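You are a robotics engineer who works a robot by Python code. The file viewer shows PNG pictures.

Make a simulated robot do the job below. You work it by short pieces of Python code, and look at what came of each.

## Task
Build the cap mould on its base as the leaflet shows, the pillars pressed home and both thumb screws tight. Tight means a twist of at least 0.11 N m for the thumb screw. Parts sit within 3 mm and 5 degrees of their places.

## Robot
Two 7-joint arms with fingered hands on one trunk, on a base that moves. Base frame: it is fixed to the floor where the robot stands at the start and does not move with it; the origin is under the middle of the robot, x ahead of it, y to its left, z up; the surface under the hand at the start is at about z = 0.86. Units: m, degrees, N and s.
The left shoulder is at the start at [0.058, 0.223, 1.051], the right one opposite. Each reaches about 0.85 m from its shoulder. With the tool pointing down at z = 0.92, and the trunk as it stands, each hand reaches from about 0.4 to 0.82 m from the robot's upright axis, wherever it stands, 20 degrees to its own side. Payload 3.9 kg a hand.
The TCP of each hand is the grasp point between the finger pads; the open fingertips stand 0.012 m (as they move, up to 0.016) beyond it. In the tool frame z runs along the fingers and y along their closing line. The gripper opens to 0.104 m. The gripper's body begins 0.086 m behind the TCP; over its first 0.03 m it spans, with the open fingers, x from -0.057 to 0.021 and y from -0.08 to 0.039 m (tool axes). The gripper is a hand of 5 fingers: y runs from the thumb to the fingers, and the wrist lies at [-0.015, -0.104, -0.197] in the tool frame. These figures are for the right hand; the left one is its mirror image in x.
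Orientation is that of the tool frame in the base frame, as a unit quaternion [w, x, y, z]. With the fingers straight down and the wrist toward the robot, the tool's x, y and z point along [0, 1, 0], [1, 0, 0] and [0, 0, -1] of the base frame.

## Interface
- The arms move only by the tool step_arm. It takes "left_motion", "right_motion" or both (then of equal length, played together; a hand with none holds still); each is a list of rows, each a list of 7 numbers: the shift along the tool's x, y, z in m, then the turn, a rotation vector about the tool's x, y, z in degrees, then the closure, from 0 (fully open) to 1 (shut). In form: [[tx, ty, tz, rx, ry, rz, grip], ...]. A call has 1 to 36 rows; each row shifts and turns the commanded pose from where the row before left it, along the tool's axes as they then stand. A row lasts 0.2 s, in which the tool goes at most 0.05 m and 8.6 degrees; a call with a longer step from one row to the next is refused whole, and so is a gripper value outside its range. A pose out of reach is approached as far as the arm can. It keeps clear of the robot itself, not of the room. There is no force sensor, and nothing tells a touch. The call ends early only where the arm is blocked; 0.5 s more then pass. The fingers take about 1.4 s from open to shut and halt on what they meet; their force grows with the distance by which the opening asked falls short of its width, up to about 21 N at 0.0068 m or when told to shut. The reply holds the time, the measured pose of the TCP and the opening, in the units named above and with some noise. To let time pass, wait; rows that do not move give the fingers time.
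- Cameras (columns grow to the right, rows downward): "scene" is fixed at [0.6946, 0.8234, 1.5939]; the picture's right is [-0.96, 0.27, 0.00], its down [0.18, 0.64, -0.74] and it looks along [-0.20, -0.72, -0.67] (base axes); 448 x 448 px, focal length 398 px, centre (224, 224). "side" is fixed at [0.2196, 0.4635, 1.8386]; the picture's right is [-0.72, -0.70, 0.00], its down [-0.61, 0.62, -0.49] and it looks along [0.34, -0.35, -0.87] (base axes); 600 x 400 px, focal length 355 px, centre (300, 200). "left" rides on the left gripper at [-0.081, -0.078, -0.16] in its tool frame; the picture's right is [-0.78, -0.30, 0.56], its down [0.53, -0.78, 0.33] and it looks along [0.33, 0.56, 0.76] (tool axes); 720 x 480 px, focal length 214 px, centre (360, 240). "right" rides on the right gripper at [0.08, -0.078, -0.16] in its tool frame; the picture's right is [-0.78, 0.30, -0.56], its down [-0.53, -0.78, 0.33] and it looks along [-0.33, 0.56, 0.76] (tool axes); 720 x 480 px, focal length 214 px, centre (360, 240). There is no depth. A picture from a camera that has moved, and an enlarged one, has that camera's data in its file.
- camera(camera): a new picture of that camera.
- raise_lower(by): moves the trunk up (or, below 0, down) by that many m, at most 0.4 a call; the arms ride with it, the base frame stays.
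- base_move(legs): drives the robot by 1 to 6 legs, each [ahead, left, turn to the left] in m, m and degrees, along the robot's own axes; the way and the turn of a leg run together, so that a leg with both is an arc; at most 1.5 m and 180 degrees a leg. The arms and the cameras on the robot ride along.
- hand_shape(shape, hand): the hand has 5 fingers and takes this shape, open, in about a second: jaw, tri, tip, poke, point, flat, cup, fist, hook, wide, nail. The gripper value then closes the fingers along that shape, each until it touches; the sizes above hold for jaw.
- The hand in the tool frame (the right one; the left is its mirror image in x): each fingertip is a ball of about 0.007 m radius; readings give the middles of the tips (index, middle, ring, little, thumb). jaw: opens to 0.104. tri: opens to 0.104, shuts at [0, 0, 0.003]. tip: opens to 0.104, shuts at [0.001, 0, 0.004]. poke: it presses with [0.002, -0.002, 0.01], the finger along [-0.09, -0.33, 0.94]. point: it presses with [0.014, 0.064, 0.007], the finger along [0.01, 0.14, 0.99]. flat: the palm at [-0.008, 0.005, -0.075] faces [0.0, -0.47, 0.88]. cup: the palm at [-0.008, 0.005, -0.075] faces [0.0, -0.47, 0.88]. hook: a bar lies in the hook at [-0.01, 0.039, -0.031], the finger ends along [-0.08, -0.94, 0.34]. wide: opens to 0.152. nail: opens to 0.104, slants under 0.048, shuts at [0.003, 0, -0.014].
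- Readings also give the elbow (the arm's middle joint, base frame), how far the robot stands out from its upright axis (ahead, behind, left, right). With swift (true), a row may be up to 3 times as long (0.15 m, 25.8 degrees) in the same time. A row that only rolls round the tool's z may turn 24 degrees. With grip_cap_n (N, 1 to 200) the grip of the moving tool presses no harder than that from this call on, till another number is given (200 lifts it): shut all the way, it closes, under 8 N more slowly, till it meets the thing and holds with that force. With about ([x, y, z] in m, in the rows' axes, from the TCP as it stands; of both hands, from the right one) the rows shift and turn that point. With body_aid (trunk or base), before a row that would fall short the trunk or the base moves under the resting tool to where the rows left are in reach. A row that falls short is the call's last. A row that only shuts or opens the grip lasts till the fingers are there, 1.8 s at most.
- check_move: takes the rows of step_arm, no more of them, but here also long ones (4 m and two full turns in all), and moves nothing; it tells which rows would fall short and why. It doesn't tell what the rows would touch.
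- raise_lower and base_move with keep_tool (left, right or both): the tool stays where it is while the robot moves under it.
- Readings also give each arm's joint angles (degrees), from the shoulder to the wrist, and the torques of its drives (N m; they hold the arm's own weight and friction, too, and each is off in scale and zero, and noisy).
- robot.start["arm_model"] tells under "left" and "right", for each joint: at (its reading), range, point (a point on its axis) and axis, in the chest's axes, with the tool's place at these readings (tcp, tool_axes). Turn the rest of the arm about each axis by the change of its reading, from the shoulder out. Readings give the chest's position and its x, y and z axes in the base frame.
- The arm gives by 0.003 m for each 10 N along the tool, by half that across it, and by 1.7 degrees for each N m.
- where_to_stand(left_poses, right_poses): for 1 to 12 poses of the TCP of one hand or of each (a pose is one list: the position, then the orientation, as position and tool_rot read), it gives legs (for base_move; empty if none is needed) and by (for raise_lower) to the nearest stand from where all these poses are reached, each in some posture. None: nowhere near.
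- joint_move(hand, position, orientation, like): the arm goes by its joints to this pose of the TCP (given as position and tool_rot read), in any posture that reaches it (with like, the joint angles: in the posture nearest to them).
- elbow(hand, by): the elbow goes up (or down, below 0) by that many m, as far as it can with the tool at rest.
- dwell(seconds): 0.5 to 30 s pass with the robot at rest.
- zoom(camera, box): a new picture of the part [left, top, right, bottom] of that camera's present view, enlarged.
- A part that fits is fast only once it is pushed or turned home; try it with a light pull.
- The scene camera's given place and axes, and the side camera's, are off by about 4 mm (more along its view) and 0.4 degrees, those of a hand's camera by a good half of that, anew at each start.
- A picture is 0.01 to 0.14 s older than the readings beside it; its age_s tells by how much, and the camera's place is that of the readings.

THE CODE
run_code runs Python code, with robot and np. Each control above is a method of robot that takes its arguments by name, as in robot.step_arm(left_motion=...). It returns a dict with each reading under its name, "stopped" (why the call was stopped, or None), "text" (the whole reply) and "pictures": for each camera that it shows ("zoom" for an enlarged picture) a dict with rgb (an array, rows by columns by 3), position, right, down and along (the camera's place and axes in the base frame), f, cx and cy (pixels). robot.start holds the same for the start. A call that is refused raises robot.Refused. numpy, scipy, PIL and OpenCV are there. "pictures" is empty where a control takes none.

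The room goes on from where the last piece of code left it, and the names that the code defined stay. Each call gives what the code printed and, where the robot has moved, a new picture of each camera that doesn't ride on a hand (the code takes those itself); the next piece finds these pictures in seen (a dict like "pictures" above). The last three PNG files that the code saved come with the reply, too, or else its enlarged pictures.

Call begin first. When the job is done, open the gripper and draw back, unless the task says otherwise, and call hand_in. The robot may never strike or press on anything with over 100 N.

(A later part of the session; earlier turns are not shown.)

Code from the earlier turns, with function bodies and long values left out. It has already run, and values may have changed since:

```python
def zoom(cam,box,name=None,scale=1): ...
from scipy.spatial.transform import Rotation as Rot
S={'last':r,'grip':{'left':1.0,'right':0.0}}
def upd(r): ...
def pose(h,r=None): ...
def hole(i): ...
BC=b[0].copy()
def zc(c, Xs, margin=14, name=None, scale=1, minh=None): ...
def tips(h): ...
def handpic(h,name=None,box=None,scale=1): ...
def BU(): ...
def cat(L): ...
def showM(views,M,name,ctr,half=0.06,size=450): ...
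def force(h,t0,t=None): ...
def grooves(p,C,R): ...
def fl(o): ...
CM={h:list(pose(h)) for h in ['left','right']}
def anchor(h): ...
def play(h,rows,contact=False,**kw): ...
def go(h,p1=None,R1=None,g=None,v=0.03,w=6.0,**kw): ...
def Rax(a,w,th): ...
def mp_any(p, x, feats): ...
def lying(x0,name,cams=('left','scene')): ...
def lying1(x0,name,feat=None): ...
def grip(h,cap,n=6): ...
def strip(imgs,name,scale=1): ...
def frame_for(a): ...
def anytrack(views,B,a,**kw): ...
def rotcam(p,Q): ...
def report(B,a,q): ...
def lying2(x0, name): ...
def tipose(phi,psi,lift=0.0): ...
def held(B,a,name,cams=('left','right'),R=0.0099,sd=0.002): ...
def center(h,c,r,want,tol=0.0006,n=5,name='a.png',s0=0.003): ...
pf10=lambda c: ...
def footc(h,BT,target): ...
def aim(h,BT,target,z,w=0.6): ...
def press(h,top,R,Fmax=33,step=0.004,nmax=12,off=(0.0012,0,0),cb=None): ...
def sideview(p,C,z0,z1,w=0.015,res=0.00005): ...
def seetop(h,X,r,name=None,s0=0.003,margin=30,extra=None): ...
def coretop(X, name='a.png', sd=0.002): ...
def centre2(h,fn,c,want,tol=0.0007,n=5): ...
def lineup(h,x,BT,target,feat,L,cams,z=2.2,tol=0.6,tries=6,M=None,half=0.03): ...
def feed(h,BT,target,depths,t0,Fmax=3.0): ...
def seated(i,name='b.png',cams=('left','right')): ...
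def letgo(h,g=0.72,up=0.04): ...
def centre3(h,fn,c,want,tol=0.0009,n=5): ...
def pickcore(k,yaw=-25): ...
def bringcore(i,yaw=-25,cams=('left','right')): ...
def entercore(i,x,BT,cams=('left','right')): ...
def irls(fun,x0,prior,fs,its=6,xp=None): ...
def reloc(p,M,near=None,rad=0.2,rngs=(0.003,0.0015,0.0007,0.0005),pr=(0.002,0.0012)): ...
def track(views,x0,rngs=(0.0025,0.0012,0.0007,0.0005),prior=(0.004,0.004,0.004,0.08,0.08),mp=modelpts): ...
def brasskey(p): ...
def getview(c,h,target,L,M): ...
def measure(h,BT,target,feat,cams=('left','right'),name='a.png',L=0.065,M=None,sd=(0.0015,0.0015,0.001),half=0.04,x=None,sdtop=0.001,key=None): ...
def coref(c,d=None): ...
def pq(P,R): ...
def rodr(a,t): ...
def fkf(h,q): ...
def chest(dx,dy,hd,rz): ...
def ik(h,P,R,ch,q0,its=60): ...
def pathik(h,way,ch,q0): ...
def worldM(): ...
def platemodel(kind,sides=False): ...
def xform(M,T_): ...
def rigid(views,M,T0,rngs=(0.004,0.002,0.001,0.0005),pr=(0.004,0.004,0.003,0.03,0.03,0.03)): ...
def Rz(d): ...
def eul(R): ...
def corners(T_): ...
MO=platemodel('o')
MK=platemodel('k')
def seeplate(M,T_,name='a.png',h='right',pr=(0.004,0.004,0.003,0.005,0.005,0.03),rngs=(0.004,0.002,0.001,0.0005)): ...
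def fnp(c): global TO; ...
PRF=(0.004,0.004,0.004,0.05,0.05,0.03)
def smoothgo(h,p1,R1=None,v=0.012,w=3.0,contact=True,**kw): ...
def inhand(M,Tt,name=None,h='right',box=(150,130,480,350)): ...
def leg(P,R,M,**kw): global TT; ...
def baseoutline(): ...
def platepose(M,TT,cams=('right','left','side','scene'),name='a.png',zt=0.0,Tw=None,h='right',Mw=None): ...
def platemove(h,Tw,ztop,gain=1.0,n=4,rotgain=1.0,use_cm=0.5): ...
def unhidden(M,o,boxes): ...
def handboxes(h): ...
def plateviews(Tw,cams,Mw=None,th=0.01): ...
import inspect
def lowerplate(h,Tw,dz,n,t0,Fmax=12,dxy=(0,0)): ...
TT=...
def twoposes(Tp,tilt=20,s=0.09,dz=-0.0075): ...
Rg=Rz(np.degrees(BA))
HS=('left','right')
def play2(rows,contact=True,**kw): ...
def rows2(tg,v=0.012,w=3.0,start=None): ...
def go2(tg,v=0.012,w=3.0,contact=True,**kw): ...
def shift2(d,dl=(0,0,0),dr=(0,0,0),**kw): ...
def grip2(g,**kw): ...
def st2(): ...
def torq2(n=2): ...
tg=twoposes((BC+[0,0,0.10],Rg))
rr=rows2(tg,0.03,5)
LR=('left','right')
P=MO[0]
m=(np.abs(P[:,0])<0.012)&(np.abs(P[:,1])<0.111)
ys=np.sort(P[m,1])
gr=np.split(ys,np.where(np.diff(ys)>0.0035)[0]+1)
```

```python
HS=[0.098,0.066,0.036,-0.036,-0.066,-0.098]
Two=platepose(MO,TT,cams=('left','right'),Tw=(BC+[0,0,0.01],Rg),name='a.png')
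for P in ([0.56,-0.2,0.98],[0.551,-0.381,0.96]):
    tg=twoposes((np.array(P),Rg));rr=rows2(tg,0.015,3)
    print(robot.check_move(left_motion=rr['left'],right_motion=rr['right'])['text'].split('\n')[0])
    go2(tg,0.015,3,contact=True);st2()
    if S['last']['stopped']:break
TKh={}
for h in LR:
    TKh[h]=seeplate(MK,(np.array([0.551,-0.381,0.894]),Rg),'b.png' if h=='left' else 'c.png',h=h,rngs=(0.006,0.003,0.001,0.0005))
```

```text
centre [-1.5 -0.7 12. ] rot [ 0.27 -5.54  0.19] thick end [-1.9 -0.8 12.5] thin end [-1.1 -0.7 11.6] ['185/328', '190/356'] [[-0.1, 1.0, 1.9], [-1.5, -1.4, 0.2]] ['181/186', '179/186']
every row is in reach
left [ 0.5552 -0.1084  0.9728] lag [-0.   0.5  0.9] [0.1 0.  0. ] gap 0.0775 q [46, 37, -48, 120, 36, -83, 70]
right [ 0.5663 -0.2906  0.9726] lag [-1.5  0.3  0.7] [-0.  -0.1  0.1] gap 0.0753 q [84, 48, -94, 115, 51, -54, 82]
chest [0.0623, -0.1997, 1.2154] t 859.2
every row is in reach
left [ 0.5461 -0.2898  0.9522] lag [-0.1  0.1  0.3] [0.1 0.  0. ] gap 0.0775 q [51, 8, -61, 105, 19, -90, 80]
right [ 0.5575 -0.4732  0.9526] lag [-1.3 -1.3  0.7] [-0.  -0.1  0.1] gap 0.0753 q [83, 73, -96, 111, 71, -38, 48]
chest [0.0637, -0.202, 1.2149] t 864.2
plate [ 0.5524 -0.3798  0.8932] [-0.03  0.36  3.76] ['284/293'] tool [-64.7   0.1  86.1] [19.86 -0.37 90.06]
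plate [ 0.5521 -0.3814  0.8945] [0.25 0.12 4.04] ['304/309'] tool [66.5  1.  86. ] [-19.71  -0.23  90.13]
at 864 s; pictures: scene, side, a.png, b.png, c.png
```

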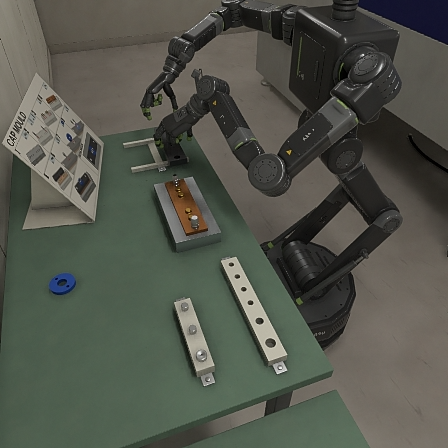

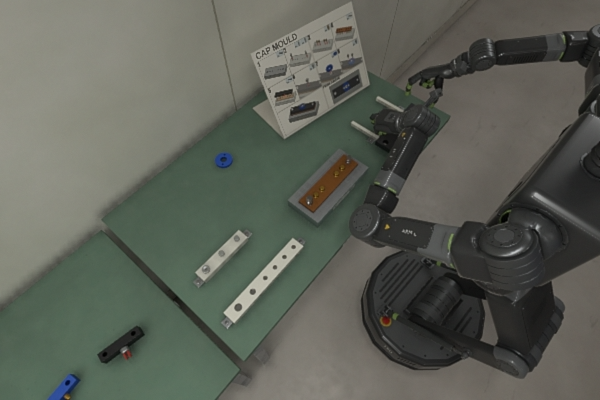

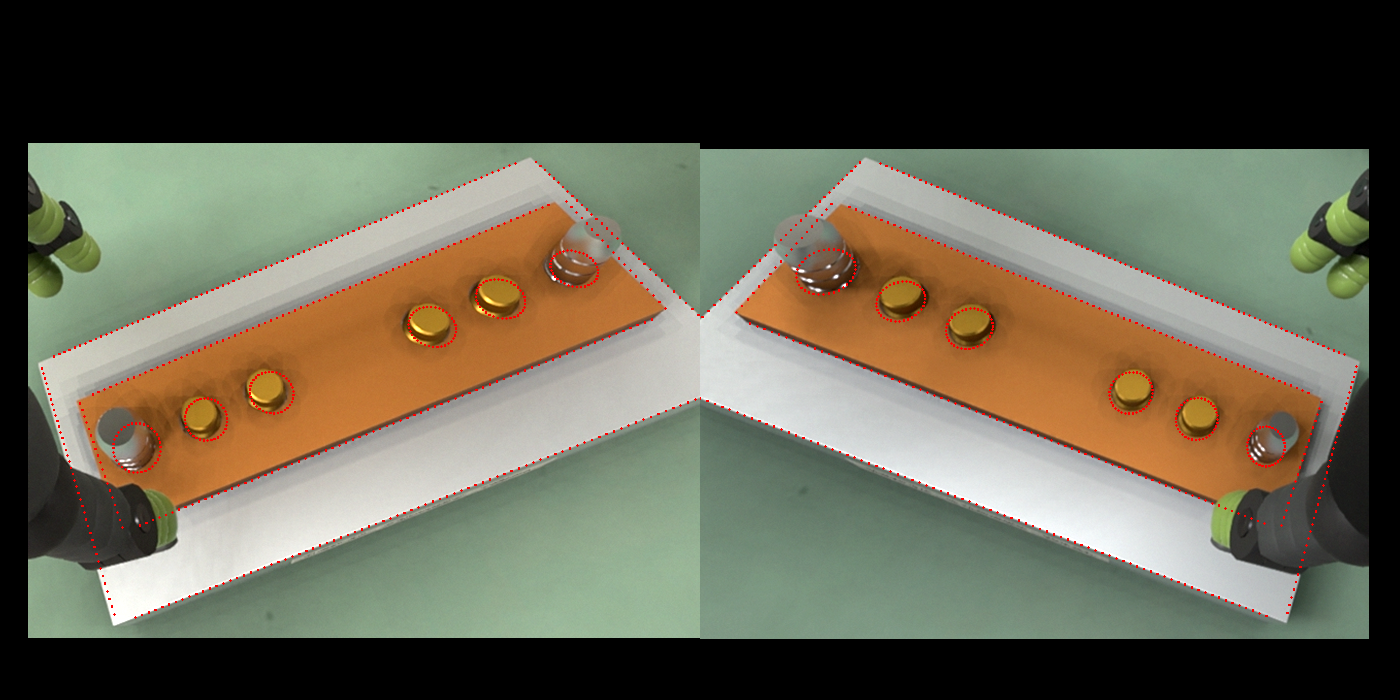

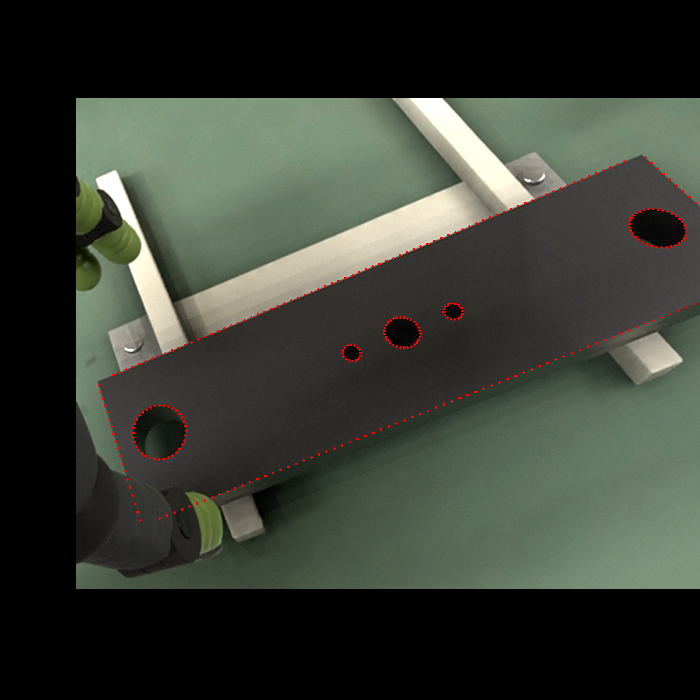

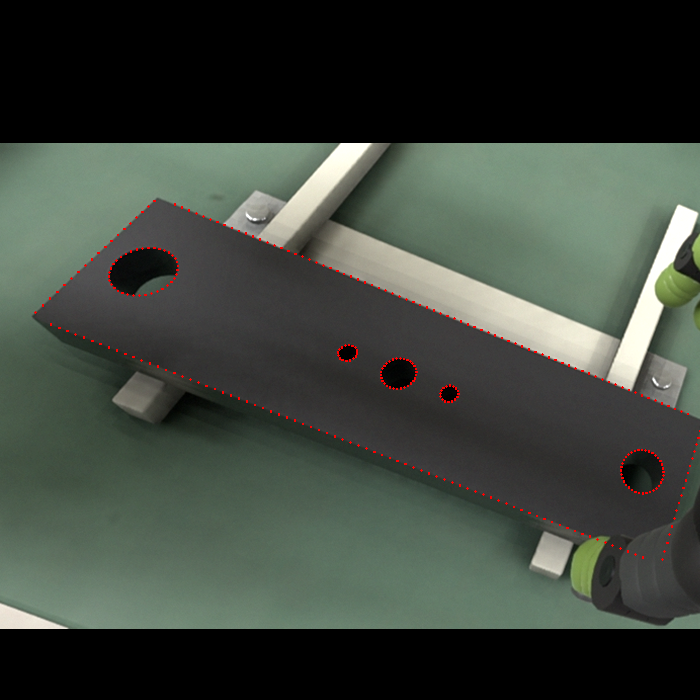

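```python
def kposes(dz=0):
    return {h:twoposes((TKh[h][0]+[0.0005,0,dz-0.001],Rz(4.0)))[h] for h in LR}
go2(kposes(0.02),0.012,3,contact=False)
for h in LR:TKh[h]=seeplate(MK,TKh[h],None,h=h)
go2(kposes(0.0),0.006,3,contact=False);st2()
for h in LR:TKh[h]=seeplate(MK,TKh[h],None,h=h);print((tips(h)-TKh[h][0])[[0,1,4]].round(4))
t02=torq2()
grip2(0.38,grip_cap_n=8);grip2(1.0,grip_cap_n=8);upd(robot.dwell(seconds=1.5));st2()
grip2(1.0,grip_cap_n=200);upd(robot.dwell(seconds=2));st2()
t=torq2();print({h:force(h,t02[h],t[h]).round(1) for h in LR})
for h in LR:TKh[h]=seeplate(MK,TKh[h],'b.png' if h=='left' else 'c.png',h=h);print((tips(h)-TKh[h][0])[[0,1,4]].round(4))
```

```text
plate [ 0.5519 -0.3806  0.8937] [-0.1   0.56  3.71] ['297/310'] tool [-84.2  -2.3  40.7] [19.61 -0.57 89.96]
plate [ 0.5505 -0.3809  0.8935] [0.25 0.18 4.09] ['299/305'] tool [81.6 -0.6 42.7] [-19.71  -0.31  90.11]
left [ 0.5463 -0.2892  0.8869] lag [-0.9  0.2  1.8] [-0.   0.1 -0. ] gap 0.0775 q [45, 10, -65, 100, 14, -81, 81]
right [ 0.5579 -0.4701  0.885 ] lag [-0.7  1.3  0.4] [0.1 0.  0.1] gap 0.0753 q [78, 69, -101, 107, 62, -29, 54]
chest [0.0626, -0.2024, 1.2146] t 867.4
plate [ 0.5514 -0.3806  0.8946] [-0.01  0.64  3.7 ] ['296/301'] tool [-88.6  -1.3  24.1] [20.04 -0.5  90.14]
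[[ 0.0407  0.0838 -0.0093]
 [ 0.0395  0.1011 -0.0155]
 [-0.0506  0.0874 -0.0105]]
plate [ 0.55   -0.381   0.8936] [0.29 0.23 4.13] ['295/304'] tool [86.9 -1.5 22.7] [-19.83  -0.21  90.06]
[[ 0.052  -0.0762 -0.0093]
 [ 0.0532 -0.0928 -0.0158]
 [-0.0382 -0.0909 -0.0111]]
left [ 0.5467 -0.2891  0.8868] lag [-0.5  0.3  1.7] [-0.1  0.2 -0. ] gap 0.0522 q [45, 10, -65, 100, 14, -81, 81]
right [ 0.5584 -0.4701  0.8852] lag [-0.2  1.3  0.6] [-0.2 -0.1  0.1] gap 0.0535 q [78, 70, -101, 107, 62, -29, 54]
chest [0.0629, -0.2019, 1.2146] t 872.8
left [ 0.5467 -0.2896  0.8868] lag [-0.5 -0.2  1.7] [-0.2  0.1 -0.2] gap 0.0477 q [45, 10, -65, 100, 14, -81, 81]
right [ 0.5583 -0.4701  0.885 ] lag [-0.3  1.3  0.4] [ 0.  -0.1 -0. ] gap 0.0495 q [78, 69, -101, 107, 62, -29, 54]
chest [0.0629, -0.2022, 1.2146] t 875.5
{'left': array([-0.6,  0.2, -0.3]), 'right': array([-0.5, -0.1, -0.8])}
plate [ 0.5514 -0.3807  0.8947] [0.01 0.66 3.71] ['280/296'] tool [-88.3  -1.4  24.1] [20.22 -0.48 89.96]
[[ 0.0262  0.0839 -0.0096]
 [ 0.0261  0.1003 -0.0152]
 [-0.0408  0.0875 -0.0109]]
plate [ 0.5499 -0.381   0.8936] [0.29 0.23 4.13] ['286/302'] tool [87.  -2.1 22.6] [-19.77  -0.3   90.  ]
[[ 0.0415 -0.0773 -0.0102]
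 [ 0.0421 -0.0938 -0.0162]
 [-0.0246 -0.0906 -0.0117]]
at 877 s; pictures: scene, side, b.png, c.png
```

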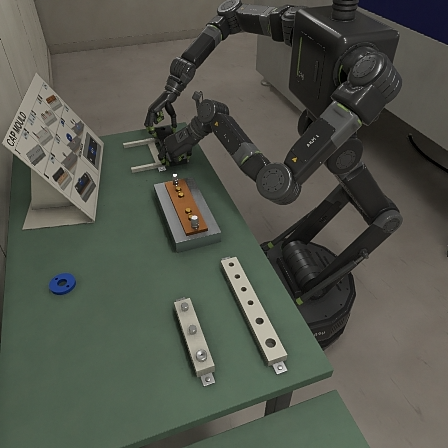

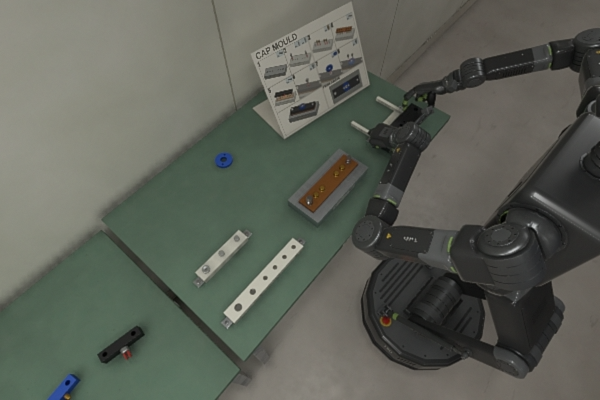

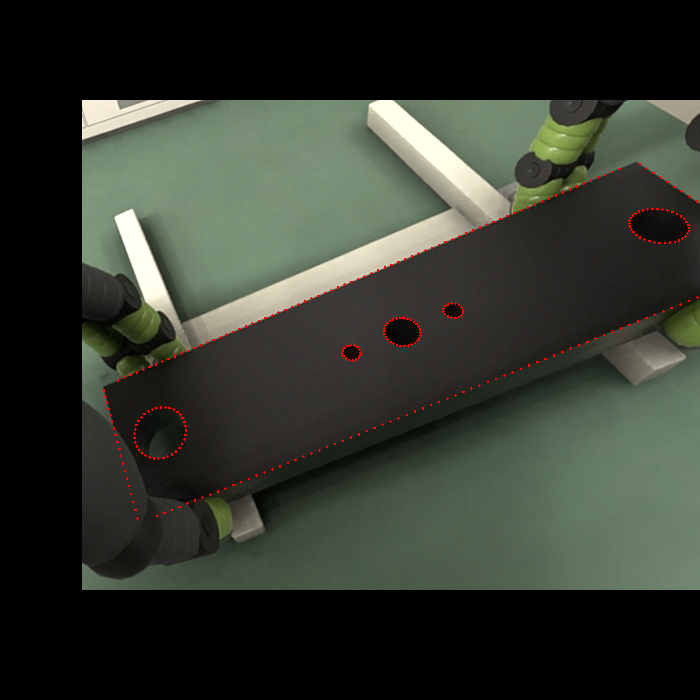

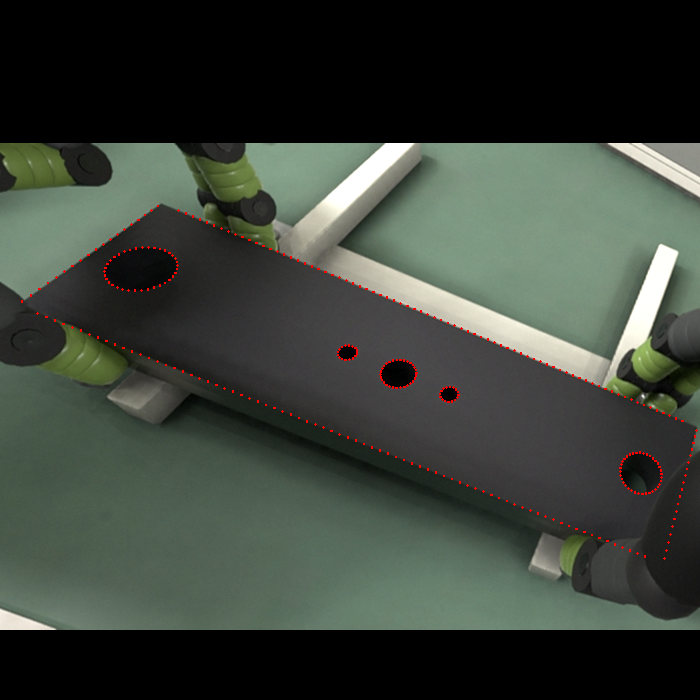

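```python
TT2={}
for h in LR:
    p,R=pose(h);TT2[h]=(R.T@(TKh[h][0]-p),R.T@TKh[h][1])
BOX2={'left':[300,120,700,387],'right':[20,120,420,387]}
def inhand2(show=False):
    out={};vs=[]
    for h,sg in(('left',1),('right',-1)):
        q=handpic(h,box=BOX2[h]);TT2[h],n=rigid([q],MK,TT2[h],pr=(0.003,0.003,0.003,0.03,0.03,0.03))
        g=TT2[h][1].T@(np.array([0,0,0.0036])-TT2[h][0]);out[h]=g
        p,R=pose(h);Tw_=(p+R@TT2[h][0],R@TT2[h][1])
        print(' ',h,'tip centre in plate',(g*1e3).round(1),n,'plate',Tw_[0].round(4),eul(Tw_[1]),'gap',S['last'][h+'_finger_gap'])
        if show:showM([q],xform(MK,TT2[h]),'b.png' if h=='left' else 'c.png',TT2[h][0],0.14,700)
    return out
G0=inhand2(True)
t02=torq2(1)
for i in range(5):
    shift2(np.array([0,0,0.003]),v=0.003);t=torq2(1)
    print(i,{h:force(h,t02[h],t[h]).round(1) for h in LR});G=inhand2(True)
    if max(np.linalg.norm(G[h]-G0[h]) for h in LR)>0.003:break
st2()
```

```text
left tip centre in plate [  0.8  90.3 -10.7] ['282/300'] plate [ 0.5522 -0.381   0.8942] [0.   0.86 3.86] gap 0.0477
  right tip centre in plate [  1.3 -88.6 -11.3] ['289/304'] plate [ 0.551  -0.3806  0.8933] [0.23 0.26 3.87] gap 0.0495
0 {'left': array([1.5, 0.8, 6.8]), 'right': array([-1.2, -2.7,  6.1])}
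  left tip centre in plate [  1.   90.3 -10.2] ['277/296'] plate [ 0.5528 -0.3806  0.8933] [0.01 0.84 3.75] gap 0.0477
  right tip centre in plate [  1.3 -88.8 -10.8] ['287/303'] plate [ 0.5508 -0.3806  0.8931] [0.18 0.3  3.89] gap 0.0492
1 {'left': array([0.7, 0.3, 9.4]), 'right': array([-0. ,  0.3, 11.1])}
  left tip centre in plate [ 0.9 90.1 -9.9] ['276/295'] plate [ 0.553  -0.3814  0.8946] [0.12 0.56 3.85] gap 0.0472
  right tip centre in plate [  1.7 -88.6 -10.4] ['282/299'] plate [ 0.5507 -0.3816  0.8952] [0.44 0.17 3.87] gap 0.0483
2 {'left': array([ 1.1, -0.6,  9.4]), 'right': array([ 0.1,  0.6, 10.6])}
  left tip centre in plate [ 1.1 90.2 -9.7] ['277/294'] plate [ 0.5539 -0.3808  0.8975] [0.02 0.73 3.96] gap 0.047
  right tip centre in plate [  1.7 -88.4 -10.4] ['273/299'] plate [ 0.5502 -0.3814  0.8988] [0.29 0.12 4.03] gap 0.0482
3 {'left': array([ 1.1, -0.8,  9.2]), 'right': array([ 0.8,  1. , 10.1])}
  left tip centre in plate [ 1.1 90.3 -9.7] ['275/288'] plate [ 0.5533 -0.3816  0.8999] [-0.02  0.75  3.95] gap 0.0468
  right tip centre in plate [  1.7 -88.4 -10.3] ['276/300'] plate [ 0.5516 -0.3819  0.9019] [0.26 0.14 4.03] gap 0.0483
4 {'left': array([0.7, 0.3, 9.2]), 'right': array([1.7, 0.8, 9.3])}
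  left tip centre in plate [ 1.  90.3 -9.6] ['285/296'] plate [ 0.5541 -0.3808  0.9045] [-0.97  0.84  3.89] gap 0.0468
  right tip centre in plate [  1.7 -88.3 -10.4] ['268/299'] plate [ 0.5506 -0.3822  0.9057] [-0.68  0.11  3.93] gap 0.0481
left [ 0.5488 -0.2896  0.8967] lag [ 1.6 -0.2 -3.4] [-0.1  0.2 -0.1] gap 0.0468 q [46, 10, -65, 101, 16, -82, 81]
right [ 0.5584 -0.4715  0.8998] lag [-0.2 -0.1  0.2] [ 0.1  0.  -0.1] gap 0.0481 q [79, 70, -100, 108, 64, -31, 53]
chest [0.0649, -0.2016, 1.2165] t 884.3
at 884 s; pictures: scene, side, b.png, c.png
```

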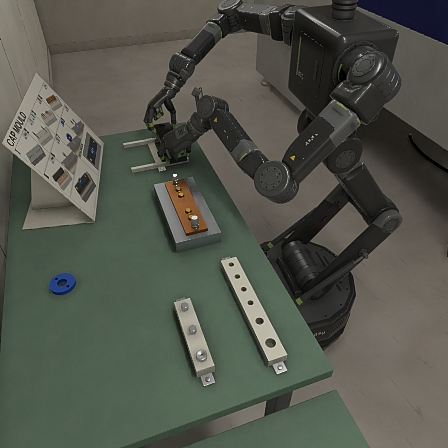

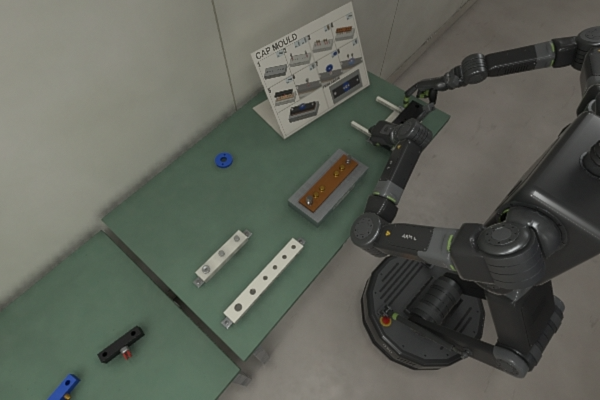

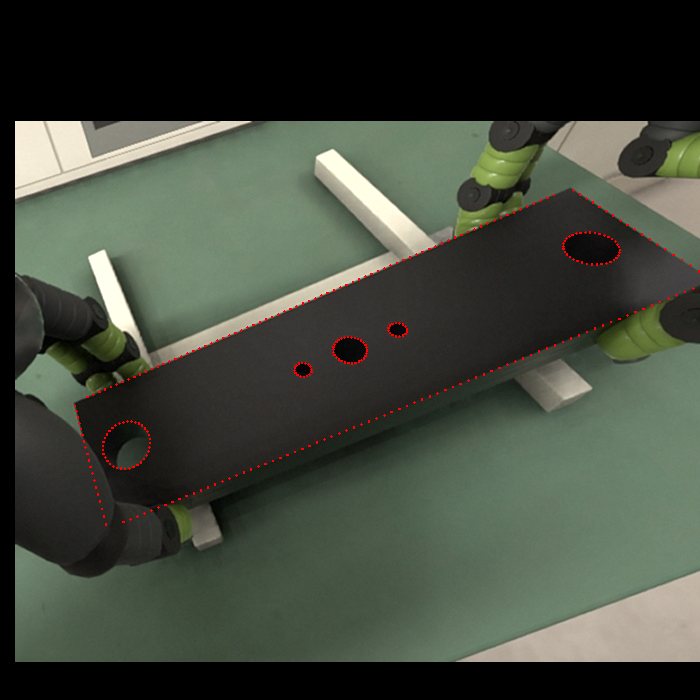

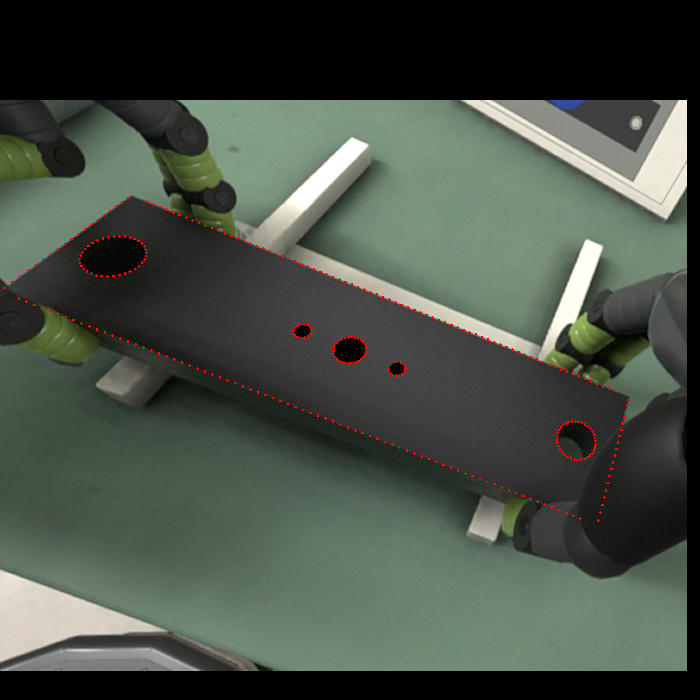

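```python
def leg2(d,v=0.012,**kw):
    shift2(np.array(d,float),v=v,**kw);G=inhand2(True);st2()
    return max(np.linalg.norm(G[h]-G1[h]) for h in LR)<0.002 and not S['last']['stopped']
G1=G
ok=leg2([0,0,0.03],v=0.008,dl=(0,0,0.001))
if ok: ok=leg2([0.015,0.03,0.038],v=0.008)
if ok: ok=leg2([0.012,0.11,0.0],v=0.012)
print(ok)
```

```text
left tip centre in plate [ 1.  90.3 -9.5] ['270/289'] plate [ 0.5529 -0.3809  0.9366] [0.19 0.75 4.08] gap 0.0468
  right tip centre in plate [  1.6 -88.2 -10.3] ['266/295'] plate [ 0.5502 -0.3827  0.9376] [ 0.54 -0.    4.  ] gap 0.0481
left [ 0.5472 -0.2895  0.9308] lag [-0.  -0.1 -0.3] [-0.1  0.2  0.1] gap 0.0468 q [49, 9, -63, 104, 18, -87, 80]
right [ 0.5581 -0.4717  0.9299] lag [-0.5 -0.3  0.3] [ 0.1  0.  -0.1] gap 0.0481 q [82, 72, -98, 110, 68, -35, 51]
chest [0.0649, -0.2017, 1.2165] t 886.2
  left tip centre in plate [ 0.9 90.2 -9.3] ['268/300'] plate [ 0.5693 -0.3511  0.9752] [0.2  0.88 3.8 ] gap 0.0468
  right tip centre in plate [  1.8 -88.3 -10.5] ['262/293'] plate [ 0.5661 -0.3511  0.9767] [0.37 0.06 3.66] gap 0.0481
left [ 0.5641 -0.2598  0.9695] lag [ 1.9 -0.4  0.4] [-0.   0.3  0. ] gap 0.0468 q [52, 12, -58, 106, 23, -90, 77]
right [ 0.5736 -0.4403  0.969 ] lag [-0.   1.1  1.4] [ 0.1  0.  -0.1] gap 0.0481 q [85, 68, -95, 111, 69, -42, 54]
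chest [0.0652, -0.2013, 1.2165] t 888.9
  left tip centre in plate [ 0.9 90.5 -9.2] ['256/280'] plate [ 0.5796 -0.2413  0.9753] [0.5  0.85 4.07] gap 0.0468
  right tip centre in plate [  1.7 -88.3 -10.2] ['258/299'] plate [ 0.578  -0.2429  0.9758] [0.68 0.02 3.87] gap 0.0481
left [ 0.5739 -0.1497  0.9702] lag [-0.3 -0.3  1.1] [-0.   0.3  0. ] gap 0.0468 q [49, 29, -50, 114, 33, -84, 70]
right [ 0.5857 -0.332   0.9679] lag [ 0.1 -0.6  0.3] [ 0.1  0.  -0.1] gap 0.0481 q [85, 52, -94, 112, 56, -49, 75]
chest [0.0655, -0.2018, 1.2161] t 892.7
True
at 893 s; pictures: scene, side, b.png, c.png
```

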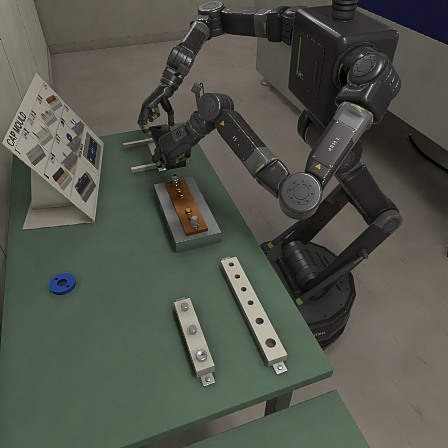

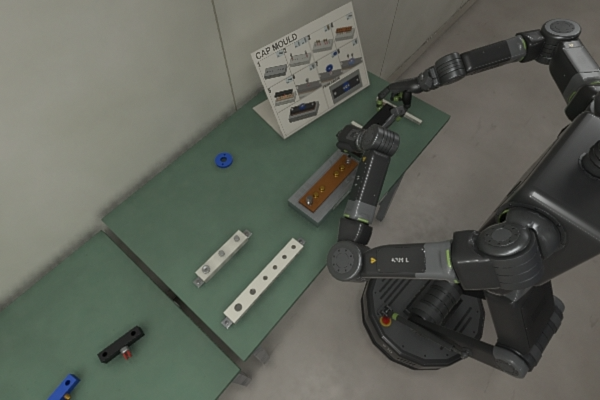

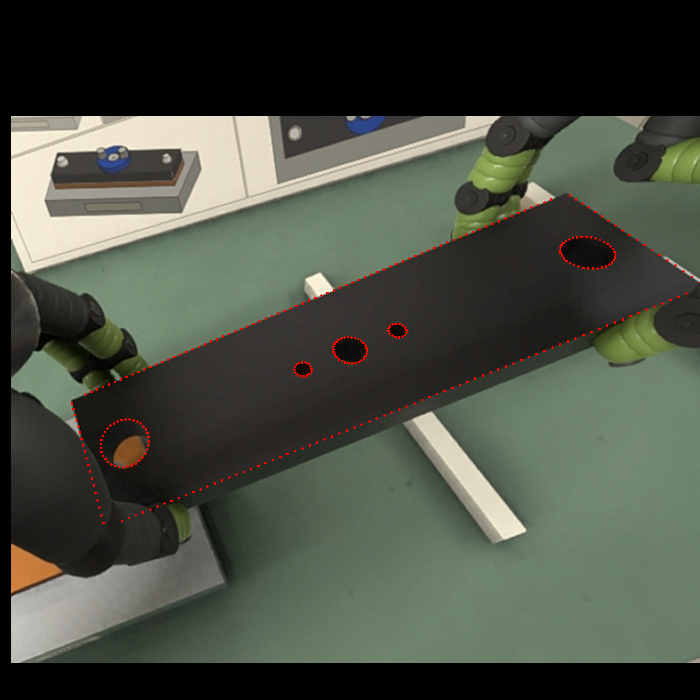

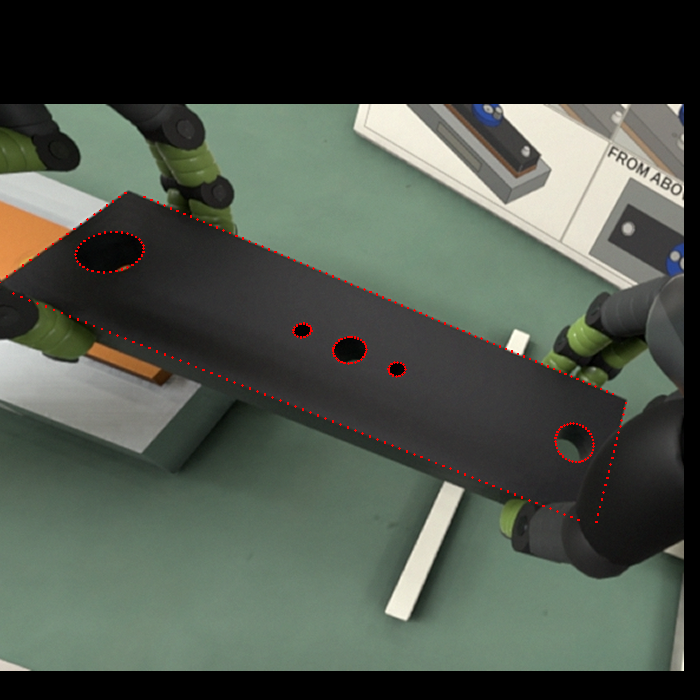

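```python
ok=leg2([-0.004,0.11,0.0],v=0.012)
if ok: ok=leg2([-0.0055,0.105,0.0],v=0.012)
def Tnow():
    L=[(pose(h)[0]+pose(h)[1]@TT2[h][0],pose(h)[1]@TT2[h][1]) for h in LR]
    return (L[0][0]+L[1][0])/2,Rot.from_matrix([L[0][1],L[1][1]]).mean().as_matrix()
def kpose(Tw=None,cams=('left','right','side','scene'),name='a.png'):
    Tw=Tw or Tnow();Mw=baseoutline();u,v=BU();vv=[]
    pts=corners(Tw)+[BC+u*a+v*b for a in(-0.13,0.13) for b in(-0.06,0.06)]
    hb=handboxes('right')+handboxes('left');boxes=[(Tw,[-0.033,-0.119,-0.023],[0.033,0.119,0.003])]+hb
    for c in cams:
        w=zc(c,pts,margin=3);Mv=unhidden(Mw,w['position'],boxes)
        w=reloc(w,Mv,BC,rngs=(0.004,0.002,0.001,0.0006),pr=(0.003,0.002)) if c in LR else reloc(w,Mv,BC,rngs=(0.001,0.0005),pr=(0.0001,0.0002))
        vv.append(w)
    for w,h in zip(vv,LR):
        p,R=pose(h);T1,q=rigid([w],MK,(p+R@TT2[h][0]+w['shift'],R@TT2[h][1]),pr=PRF,rngs=(0.002,0.001,0.0005));print(' ',h,((T1[0]-BC)*1e3).round(1),eul(Rg.T@T1[1]),q,'shift',(w['shift']*1e3).round(1),w['q'])
    Tw,q=rigid(vv,MK,Tw,pr=PRF)
    e=[Tw[0]+Tw[1]@np.array([0,s,-0.02])-hole(i) for s,i in[(0.098,0),(-0.098,5)]]
    print('centre',((Tw[0]-BC)*1e3).round(1),'rot',eul(Rg.T@Tw[1]),'bottom: thick end',(e[0]*1e3).round(1),'thin end',(e[1]*1e3).round(1),q)
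    if name:
        MM=cat([xform(MK,Tw),Mw]);showM(vv[:2],MM,name,BC+[0,0,0.03],0.15,700)
        if len(vv)>2:showM(vv[2:],MM,'b.png',BC+[0,0,0.03],0.15,700)
    return Tw
Tw=kpose()
```

```text
left tip centre in plate [ 1.1 90.7 -9.3] ['247/264'] plate [ 0.5759 -0.131   0.9749] [0.14 0.64 4.01] gap 0.0466
  right tip centre in plate [  1.8 -88.   -9.9] ['270/300'] plate [ 0.5736 -0.1303  0.9755] [0.36 0.05 3.93] gap 0.0477
left [ 0.5705 -0.0392  0.9692] lag [0.3 0.2 0.1] [-0.1  0.2  0.1] gap 0.0466 q [42, 46, -41, 118, 44, -76, 62]
right [ 0.5815 -0.2192  0.9684] lag [-0.1  2.2  0.8] [-0.   0.1 -0.2] gap 0.0477 q [83, 35, -93, 109, 48, -59, 88]
chest [0.0659, -0.2001, 1.2163] t 896.0
  left tip centre in plate [ 1.1 90.3 -9.2] ['240/271'] plate [ 0.5714 -0.0258  0.9746] [0.08 0.73 4.1 ] gap 0.0465
  right tip centre in plate [  2.  -88.1  -9.6] ['262/303'] plate [ 0.5677 -0.0252  0.975 ] [0.14 0.13 4.12] gap 0.0472
left [0.5658 0.0656 0.9689] lag [ 1.1  0.  -0.2] [-0.1  0.2 -0. ] gap 0.0465 q [36, 62, -35, 115, 58, -63, 51]
right [ 0.5761 -0.1141  0.9686] lag [-0.   2.3  1. ] [-0.2  0.3 -0. ] gap 0.0472 q [83, 17, -92, 100, 46, -64, 95]
chest [0.0656, -0.1971, 1.2156] t 899.0
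  left [ 0.5  1.9 79.3] [-0.13  0.61  0.16] ['249/271'] shift [-0.9 -1.   0.7] 73/73
  right [-0.3 -0.1 80.7] [0.17 0.02 0.19] ['279/301'] shift [ 0.5 -1.1 -0.7] 74/74
centre [ 0.2  1.3 79.5] rot [ 0.15 -0.07  0.23] bottom: thick end [-0.2  1.3 59.8] thin end [ 0.6  1.3 59.3] ['137/270', '187/290', '166/288', '93/233']
at 899 s; pictures: scene, side, c.png, a.png, b.png
```

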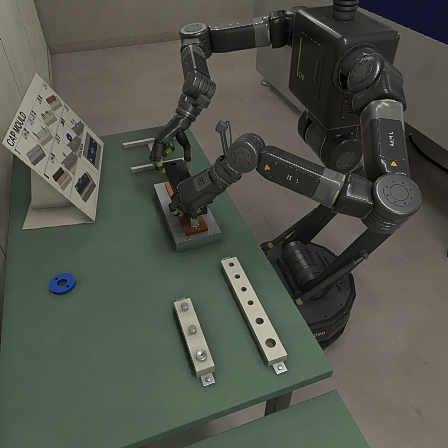

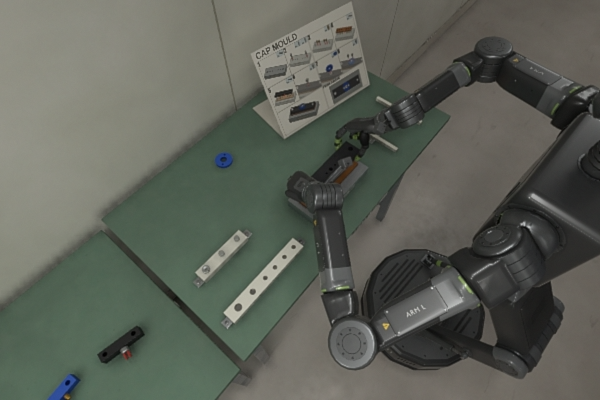

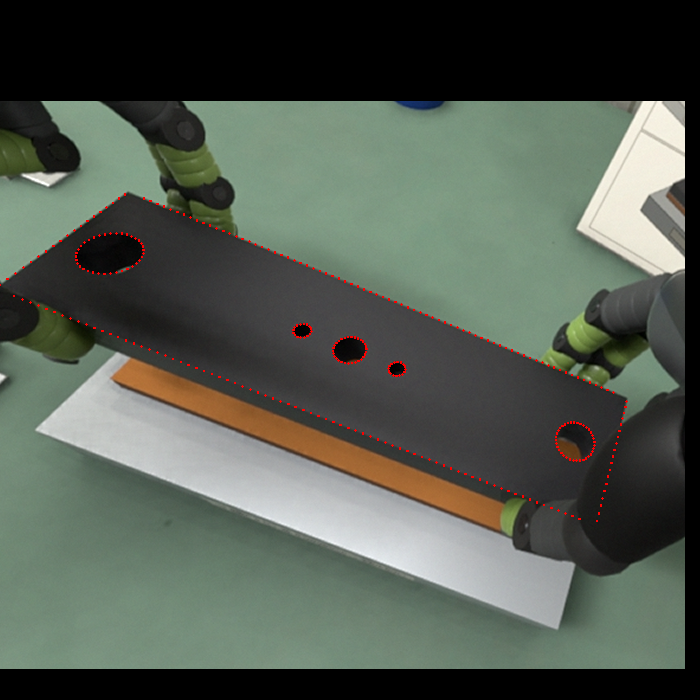

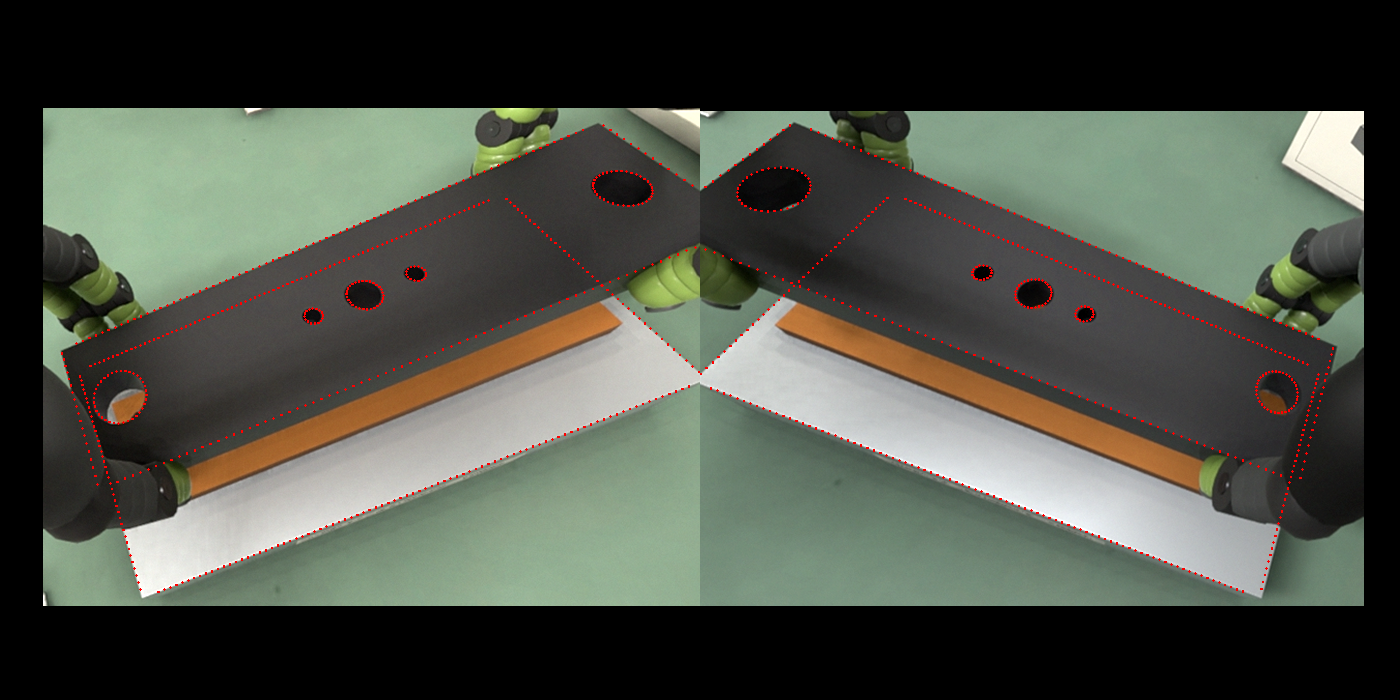

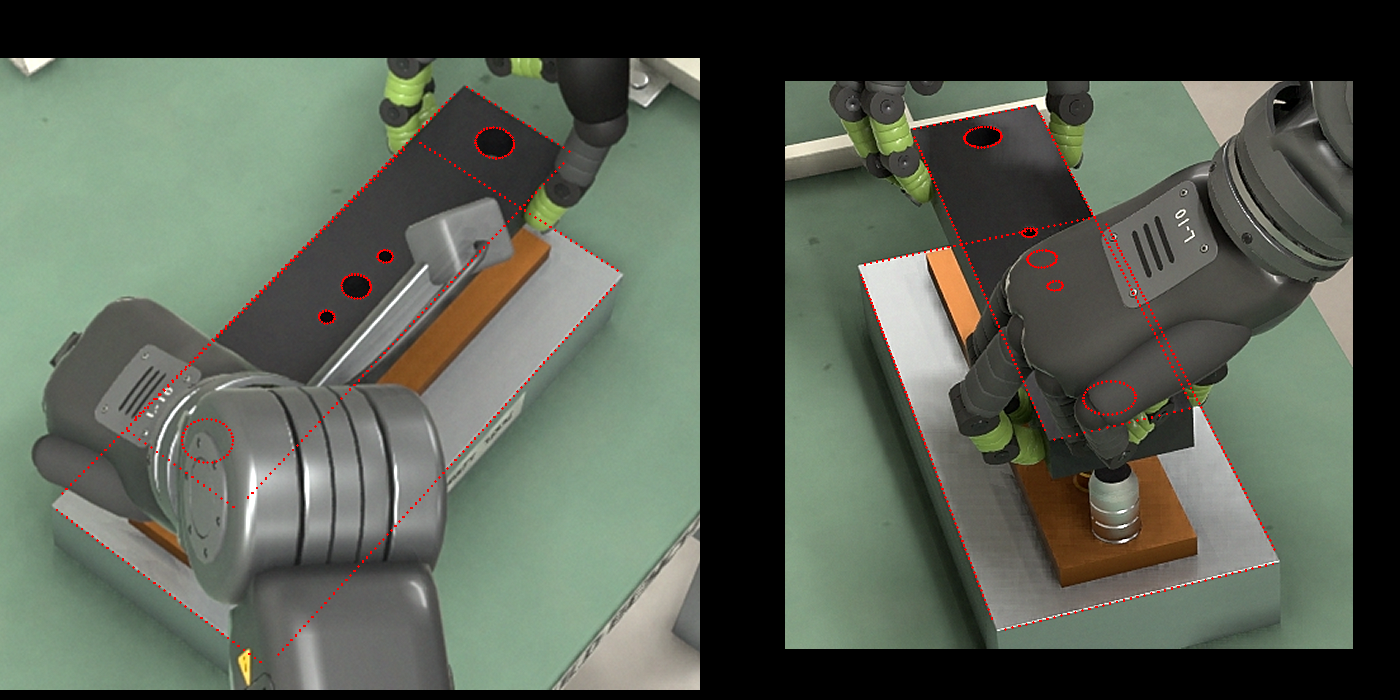

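```python
shift2(np.array([0,-0.0008,-0.016]),v=0.005);st2();inhand2()
Tw=kpose();t02=torq2(2)
```

```text
left [0.5648 0.0661 0.9521] lag [ 0.1  1.3 -1. ] [-0.1  0.2 -0. ] gap 0.0465 q [34, 62, -35, 114, 56, -61, 51]
right [ 0.5775 -0.1151  0.952 ] lag [1.4 2.1 0.4] [-0.2  0.1 -0.1] gap 0.0472 q [82, 17, -94, 99, 43, -63, 96]
chest [0.0652, -0.1967, 1.2169] t 900.5
  left tip centre in plate [ 1.3 90.2 -9.5] ['245/275'] plate [ 0.5703 -0.0252  0.958 ] [0.18 0.81 4.18] gap 0.0465
  right tip centre in plate [  2.  -88.1  -9.6] ['262/303'] plate [ 0.5691 -0.0262  0.9585] [ 0.19 -0.04  4.13] gap 0.0472
  left [ 0.1  1.8 63.5] [0.03 0.6  0.16] ['253/272'] shift [-1.2  0.2 -0.1] 74/74
  right [-0.4  0.1 63.7] [0.17 0.01 0.19] ['272/297'] shift [ 0.5 -0.3 -0.2] 73/73
centre [ 0.   0.9 63. ] rot [ 0.14 -0.07  0.23] bottom: thick end [-0.4  0.9 43.2] thin end [ 0.4  1.  42.8] ['130/271', '169/298', '161/282', '105/226']
at 901 s; pictures: scene, side, a.png, b.png
```

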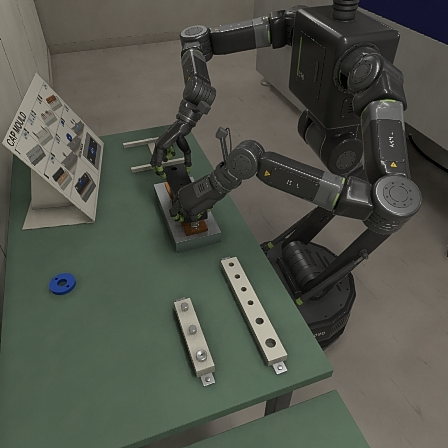

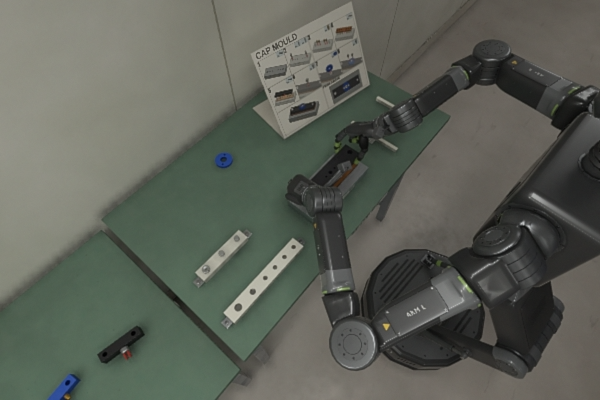

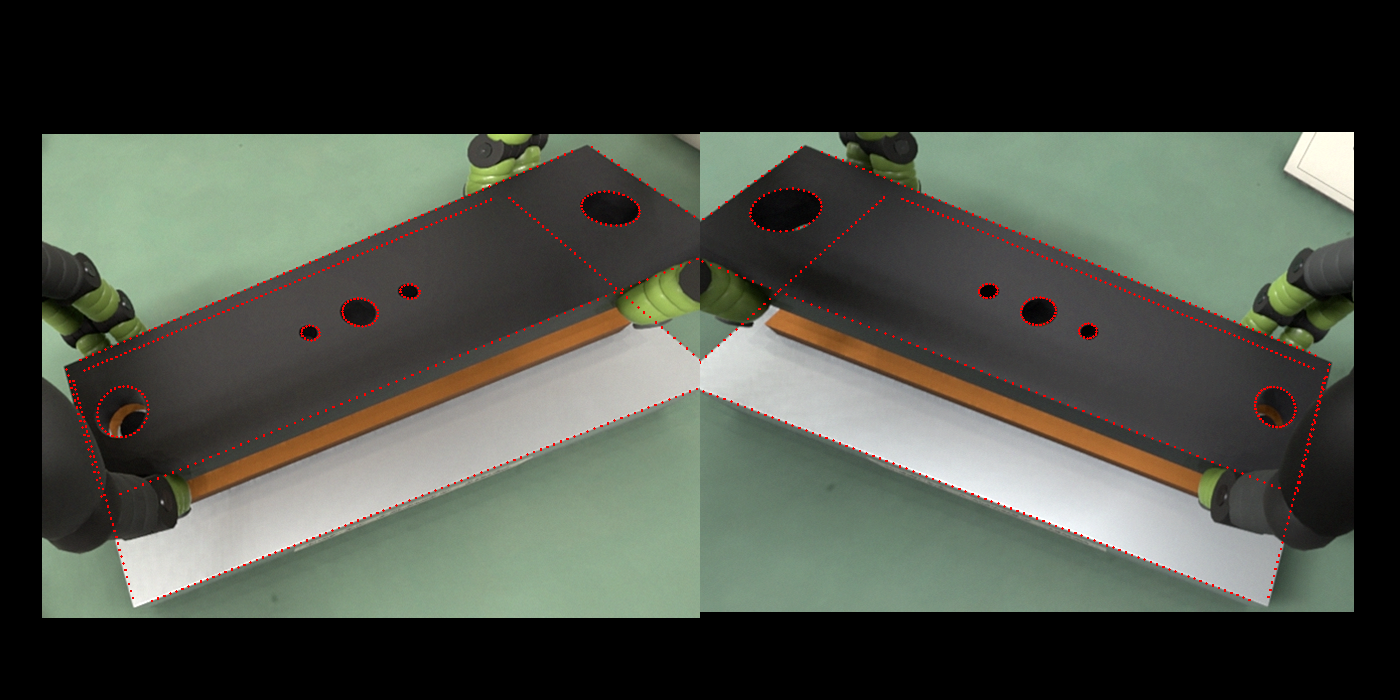

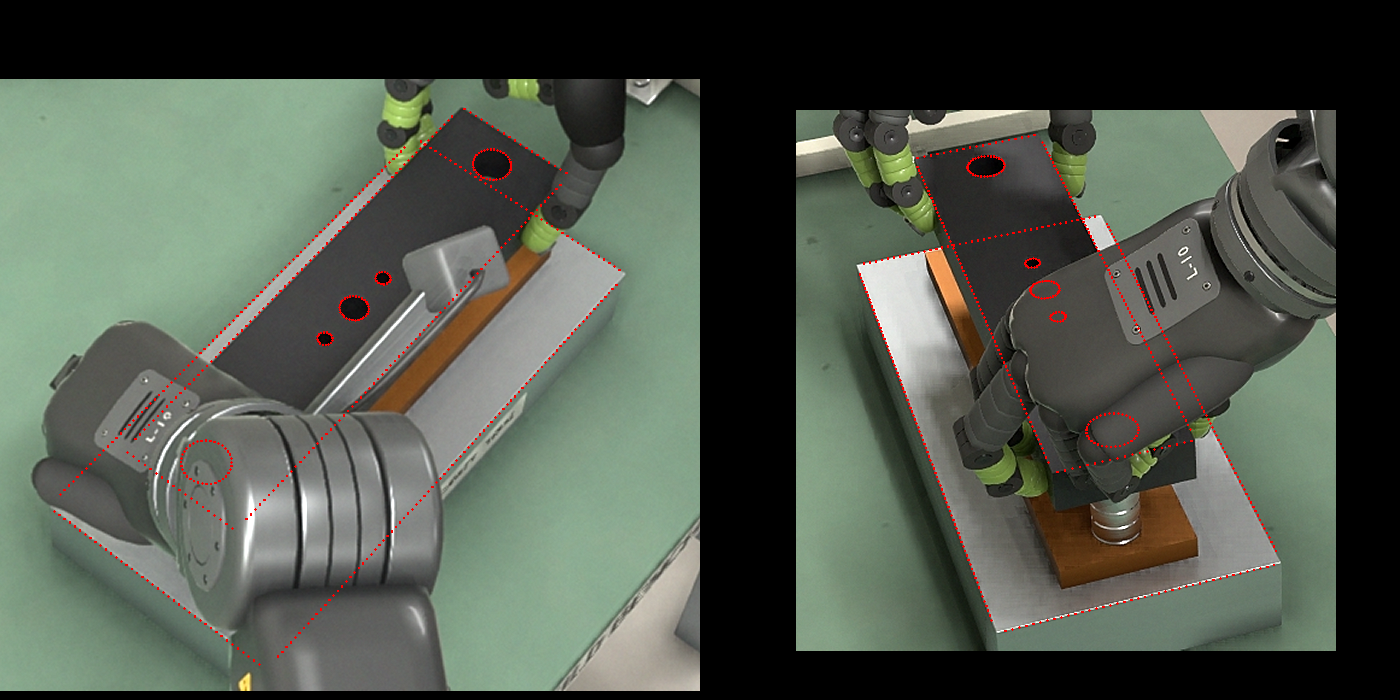

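```python
dz0=pose('left')[0][2]-pose('right')[0][2]-0.0004
def lower2(dz,n,dxy=(0,0),Fmax=5):
    for i in range(n):
        e=(pose('left')[0][2]-pose('right')[0][2]-dz0);c=np.clip(0.25*e,-0.0005,0.0005) if abs(e)>0.001 else 0
        shift2(np.array([dxy[0]/n,dxy[1]/n,-dz]),dl=(0,0,-c),dr=(0,0,c),v=0.004)
        t=torq2(1);F={h:force(h,t02[h],t[h]) for h in LR};T_=Tnow()
        print('top',((T_[0]-BC)*1e3).round(1),eul(Rg.T@T_[1]),{h:F[h].round(1) for h in LR},S['last']['stopped'])
        if min(F[h][2] for h in LR)<-Fmax or S['last']['stopped']:break
lower2(0.0035,4,dxy=(0,-0.0006));inhand2();Tw=kpose()
```

```text
top [ 0.1  0.7 59.3] [0.15 0.42 0.35] {'left': array([-0.1, -0. , -0.1]), 'right': array([ 0.3, -0.2, -0.1])} None
top [-0.2  0.4 55.6] [0.15 0.42 0.35] {'left': array([ 0.3, -0.2, -0.8]), 'right': array([ 0.5,  0.1, -0.4])} None
top [ 0.1  0.1 52.7] [0.07 0.4  0.23] {'left': array([-1.6,  2. , -0.8]), 'right': array([-0.1, -0.1,  0.1])} None
top [ 0.2  0.6 49.1] [0.11 0.46 0.23] {'left': array([-0.9, -0.7, -0.9]), 'right': array([ 0.8,  1.6, -0.5])} None
  left tip centre in plate [ 0.9 90.3 -9.1] ['248/275'] plate [ 0.5713 -0.027   0.9449] [-0.21  0.77  4.12] gap 0.0465
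  right tip centre in plate [  2.1 -88.1  -9.7] ['280/303'] plate [ 0.568  -0.0253  0.9448] [0.12 0.15 4.12] gap 0.0476
  left [ 0.2  1.  49. ] [-0.1   0.57  0.2 ] ['250/276'] shift [-1.4  0.  -0.1] 72/72
  right [-0.2 -0.4 49.8] [0.07 0.08 0.25] ['278/300'] shift [-1.   0.1  0.1] 72/72
centre [ 0.1 -0.  49.2] rot [0.14 0.17 0.31] bottom: thick end [-0.5 -0.  29.4] thin end [ 0.6  0.1 29. ] ['136/275', '248/301', '169/283', '100/236']
at 907 s; pictures: scene, side, a.png, b.png
```

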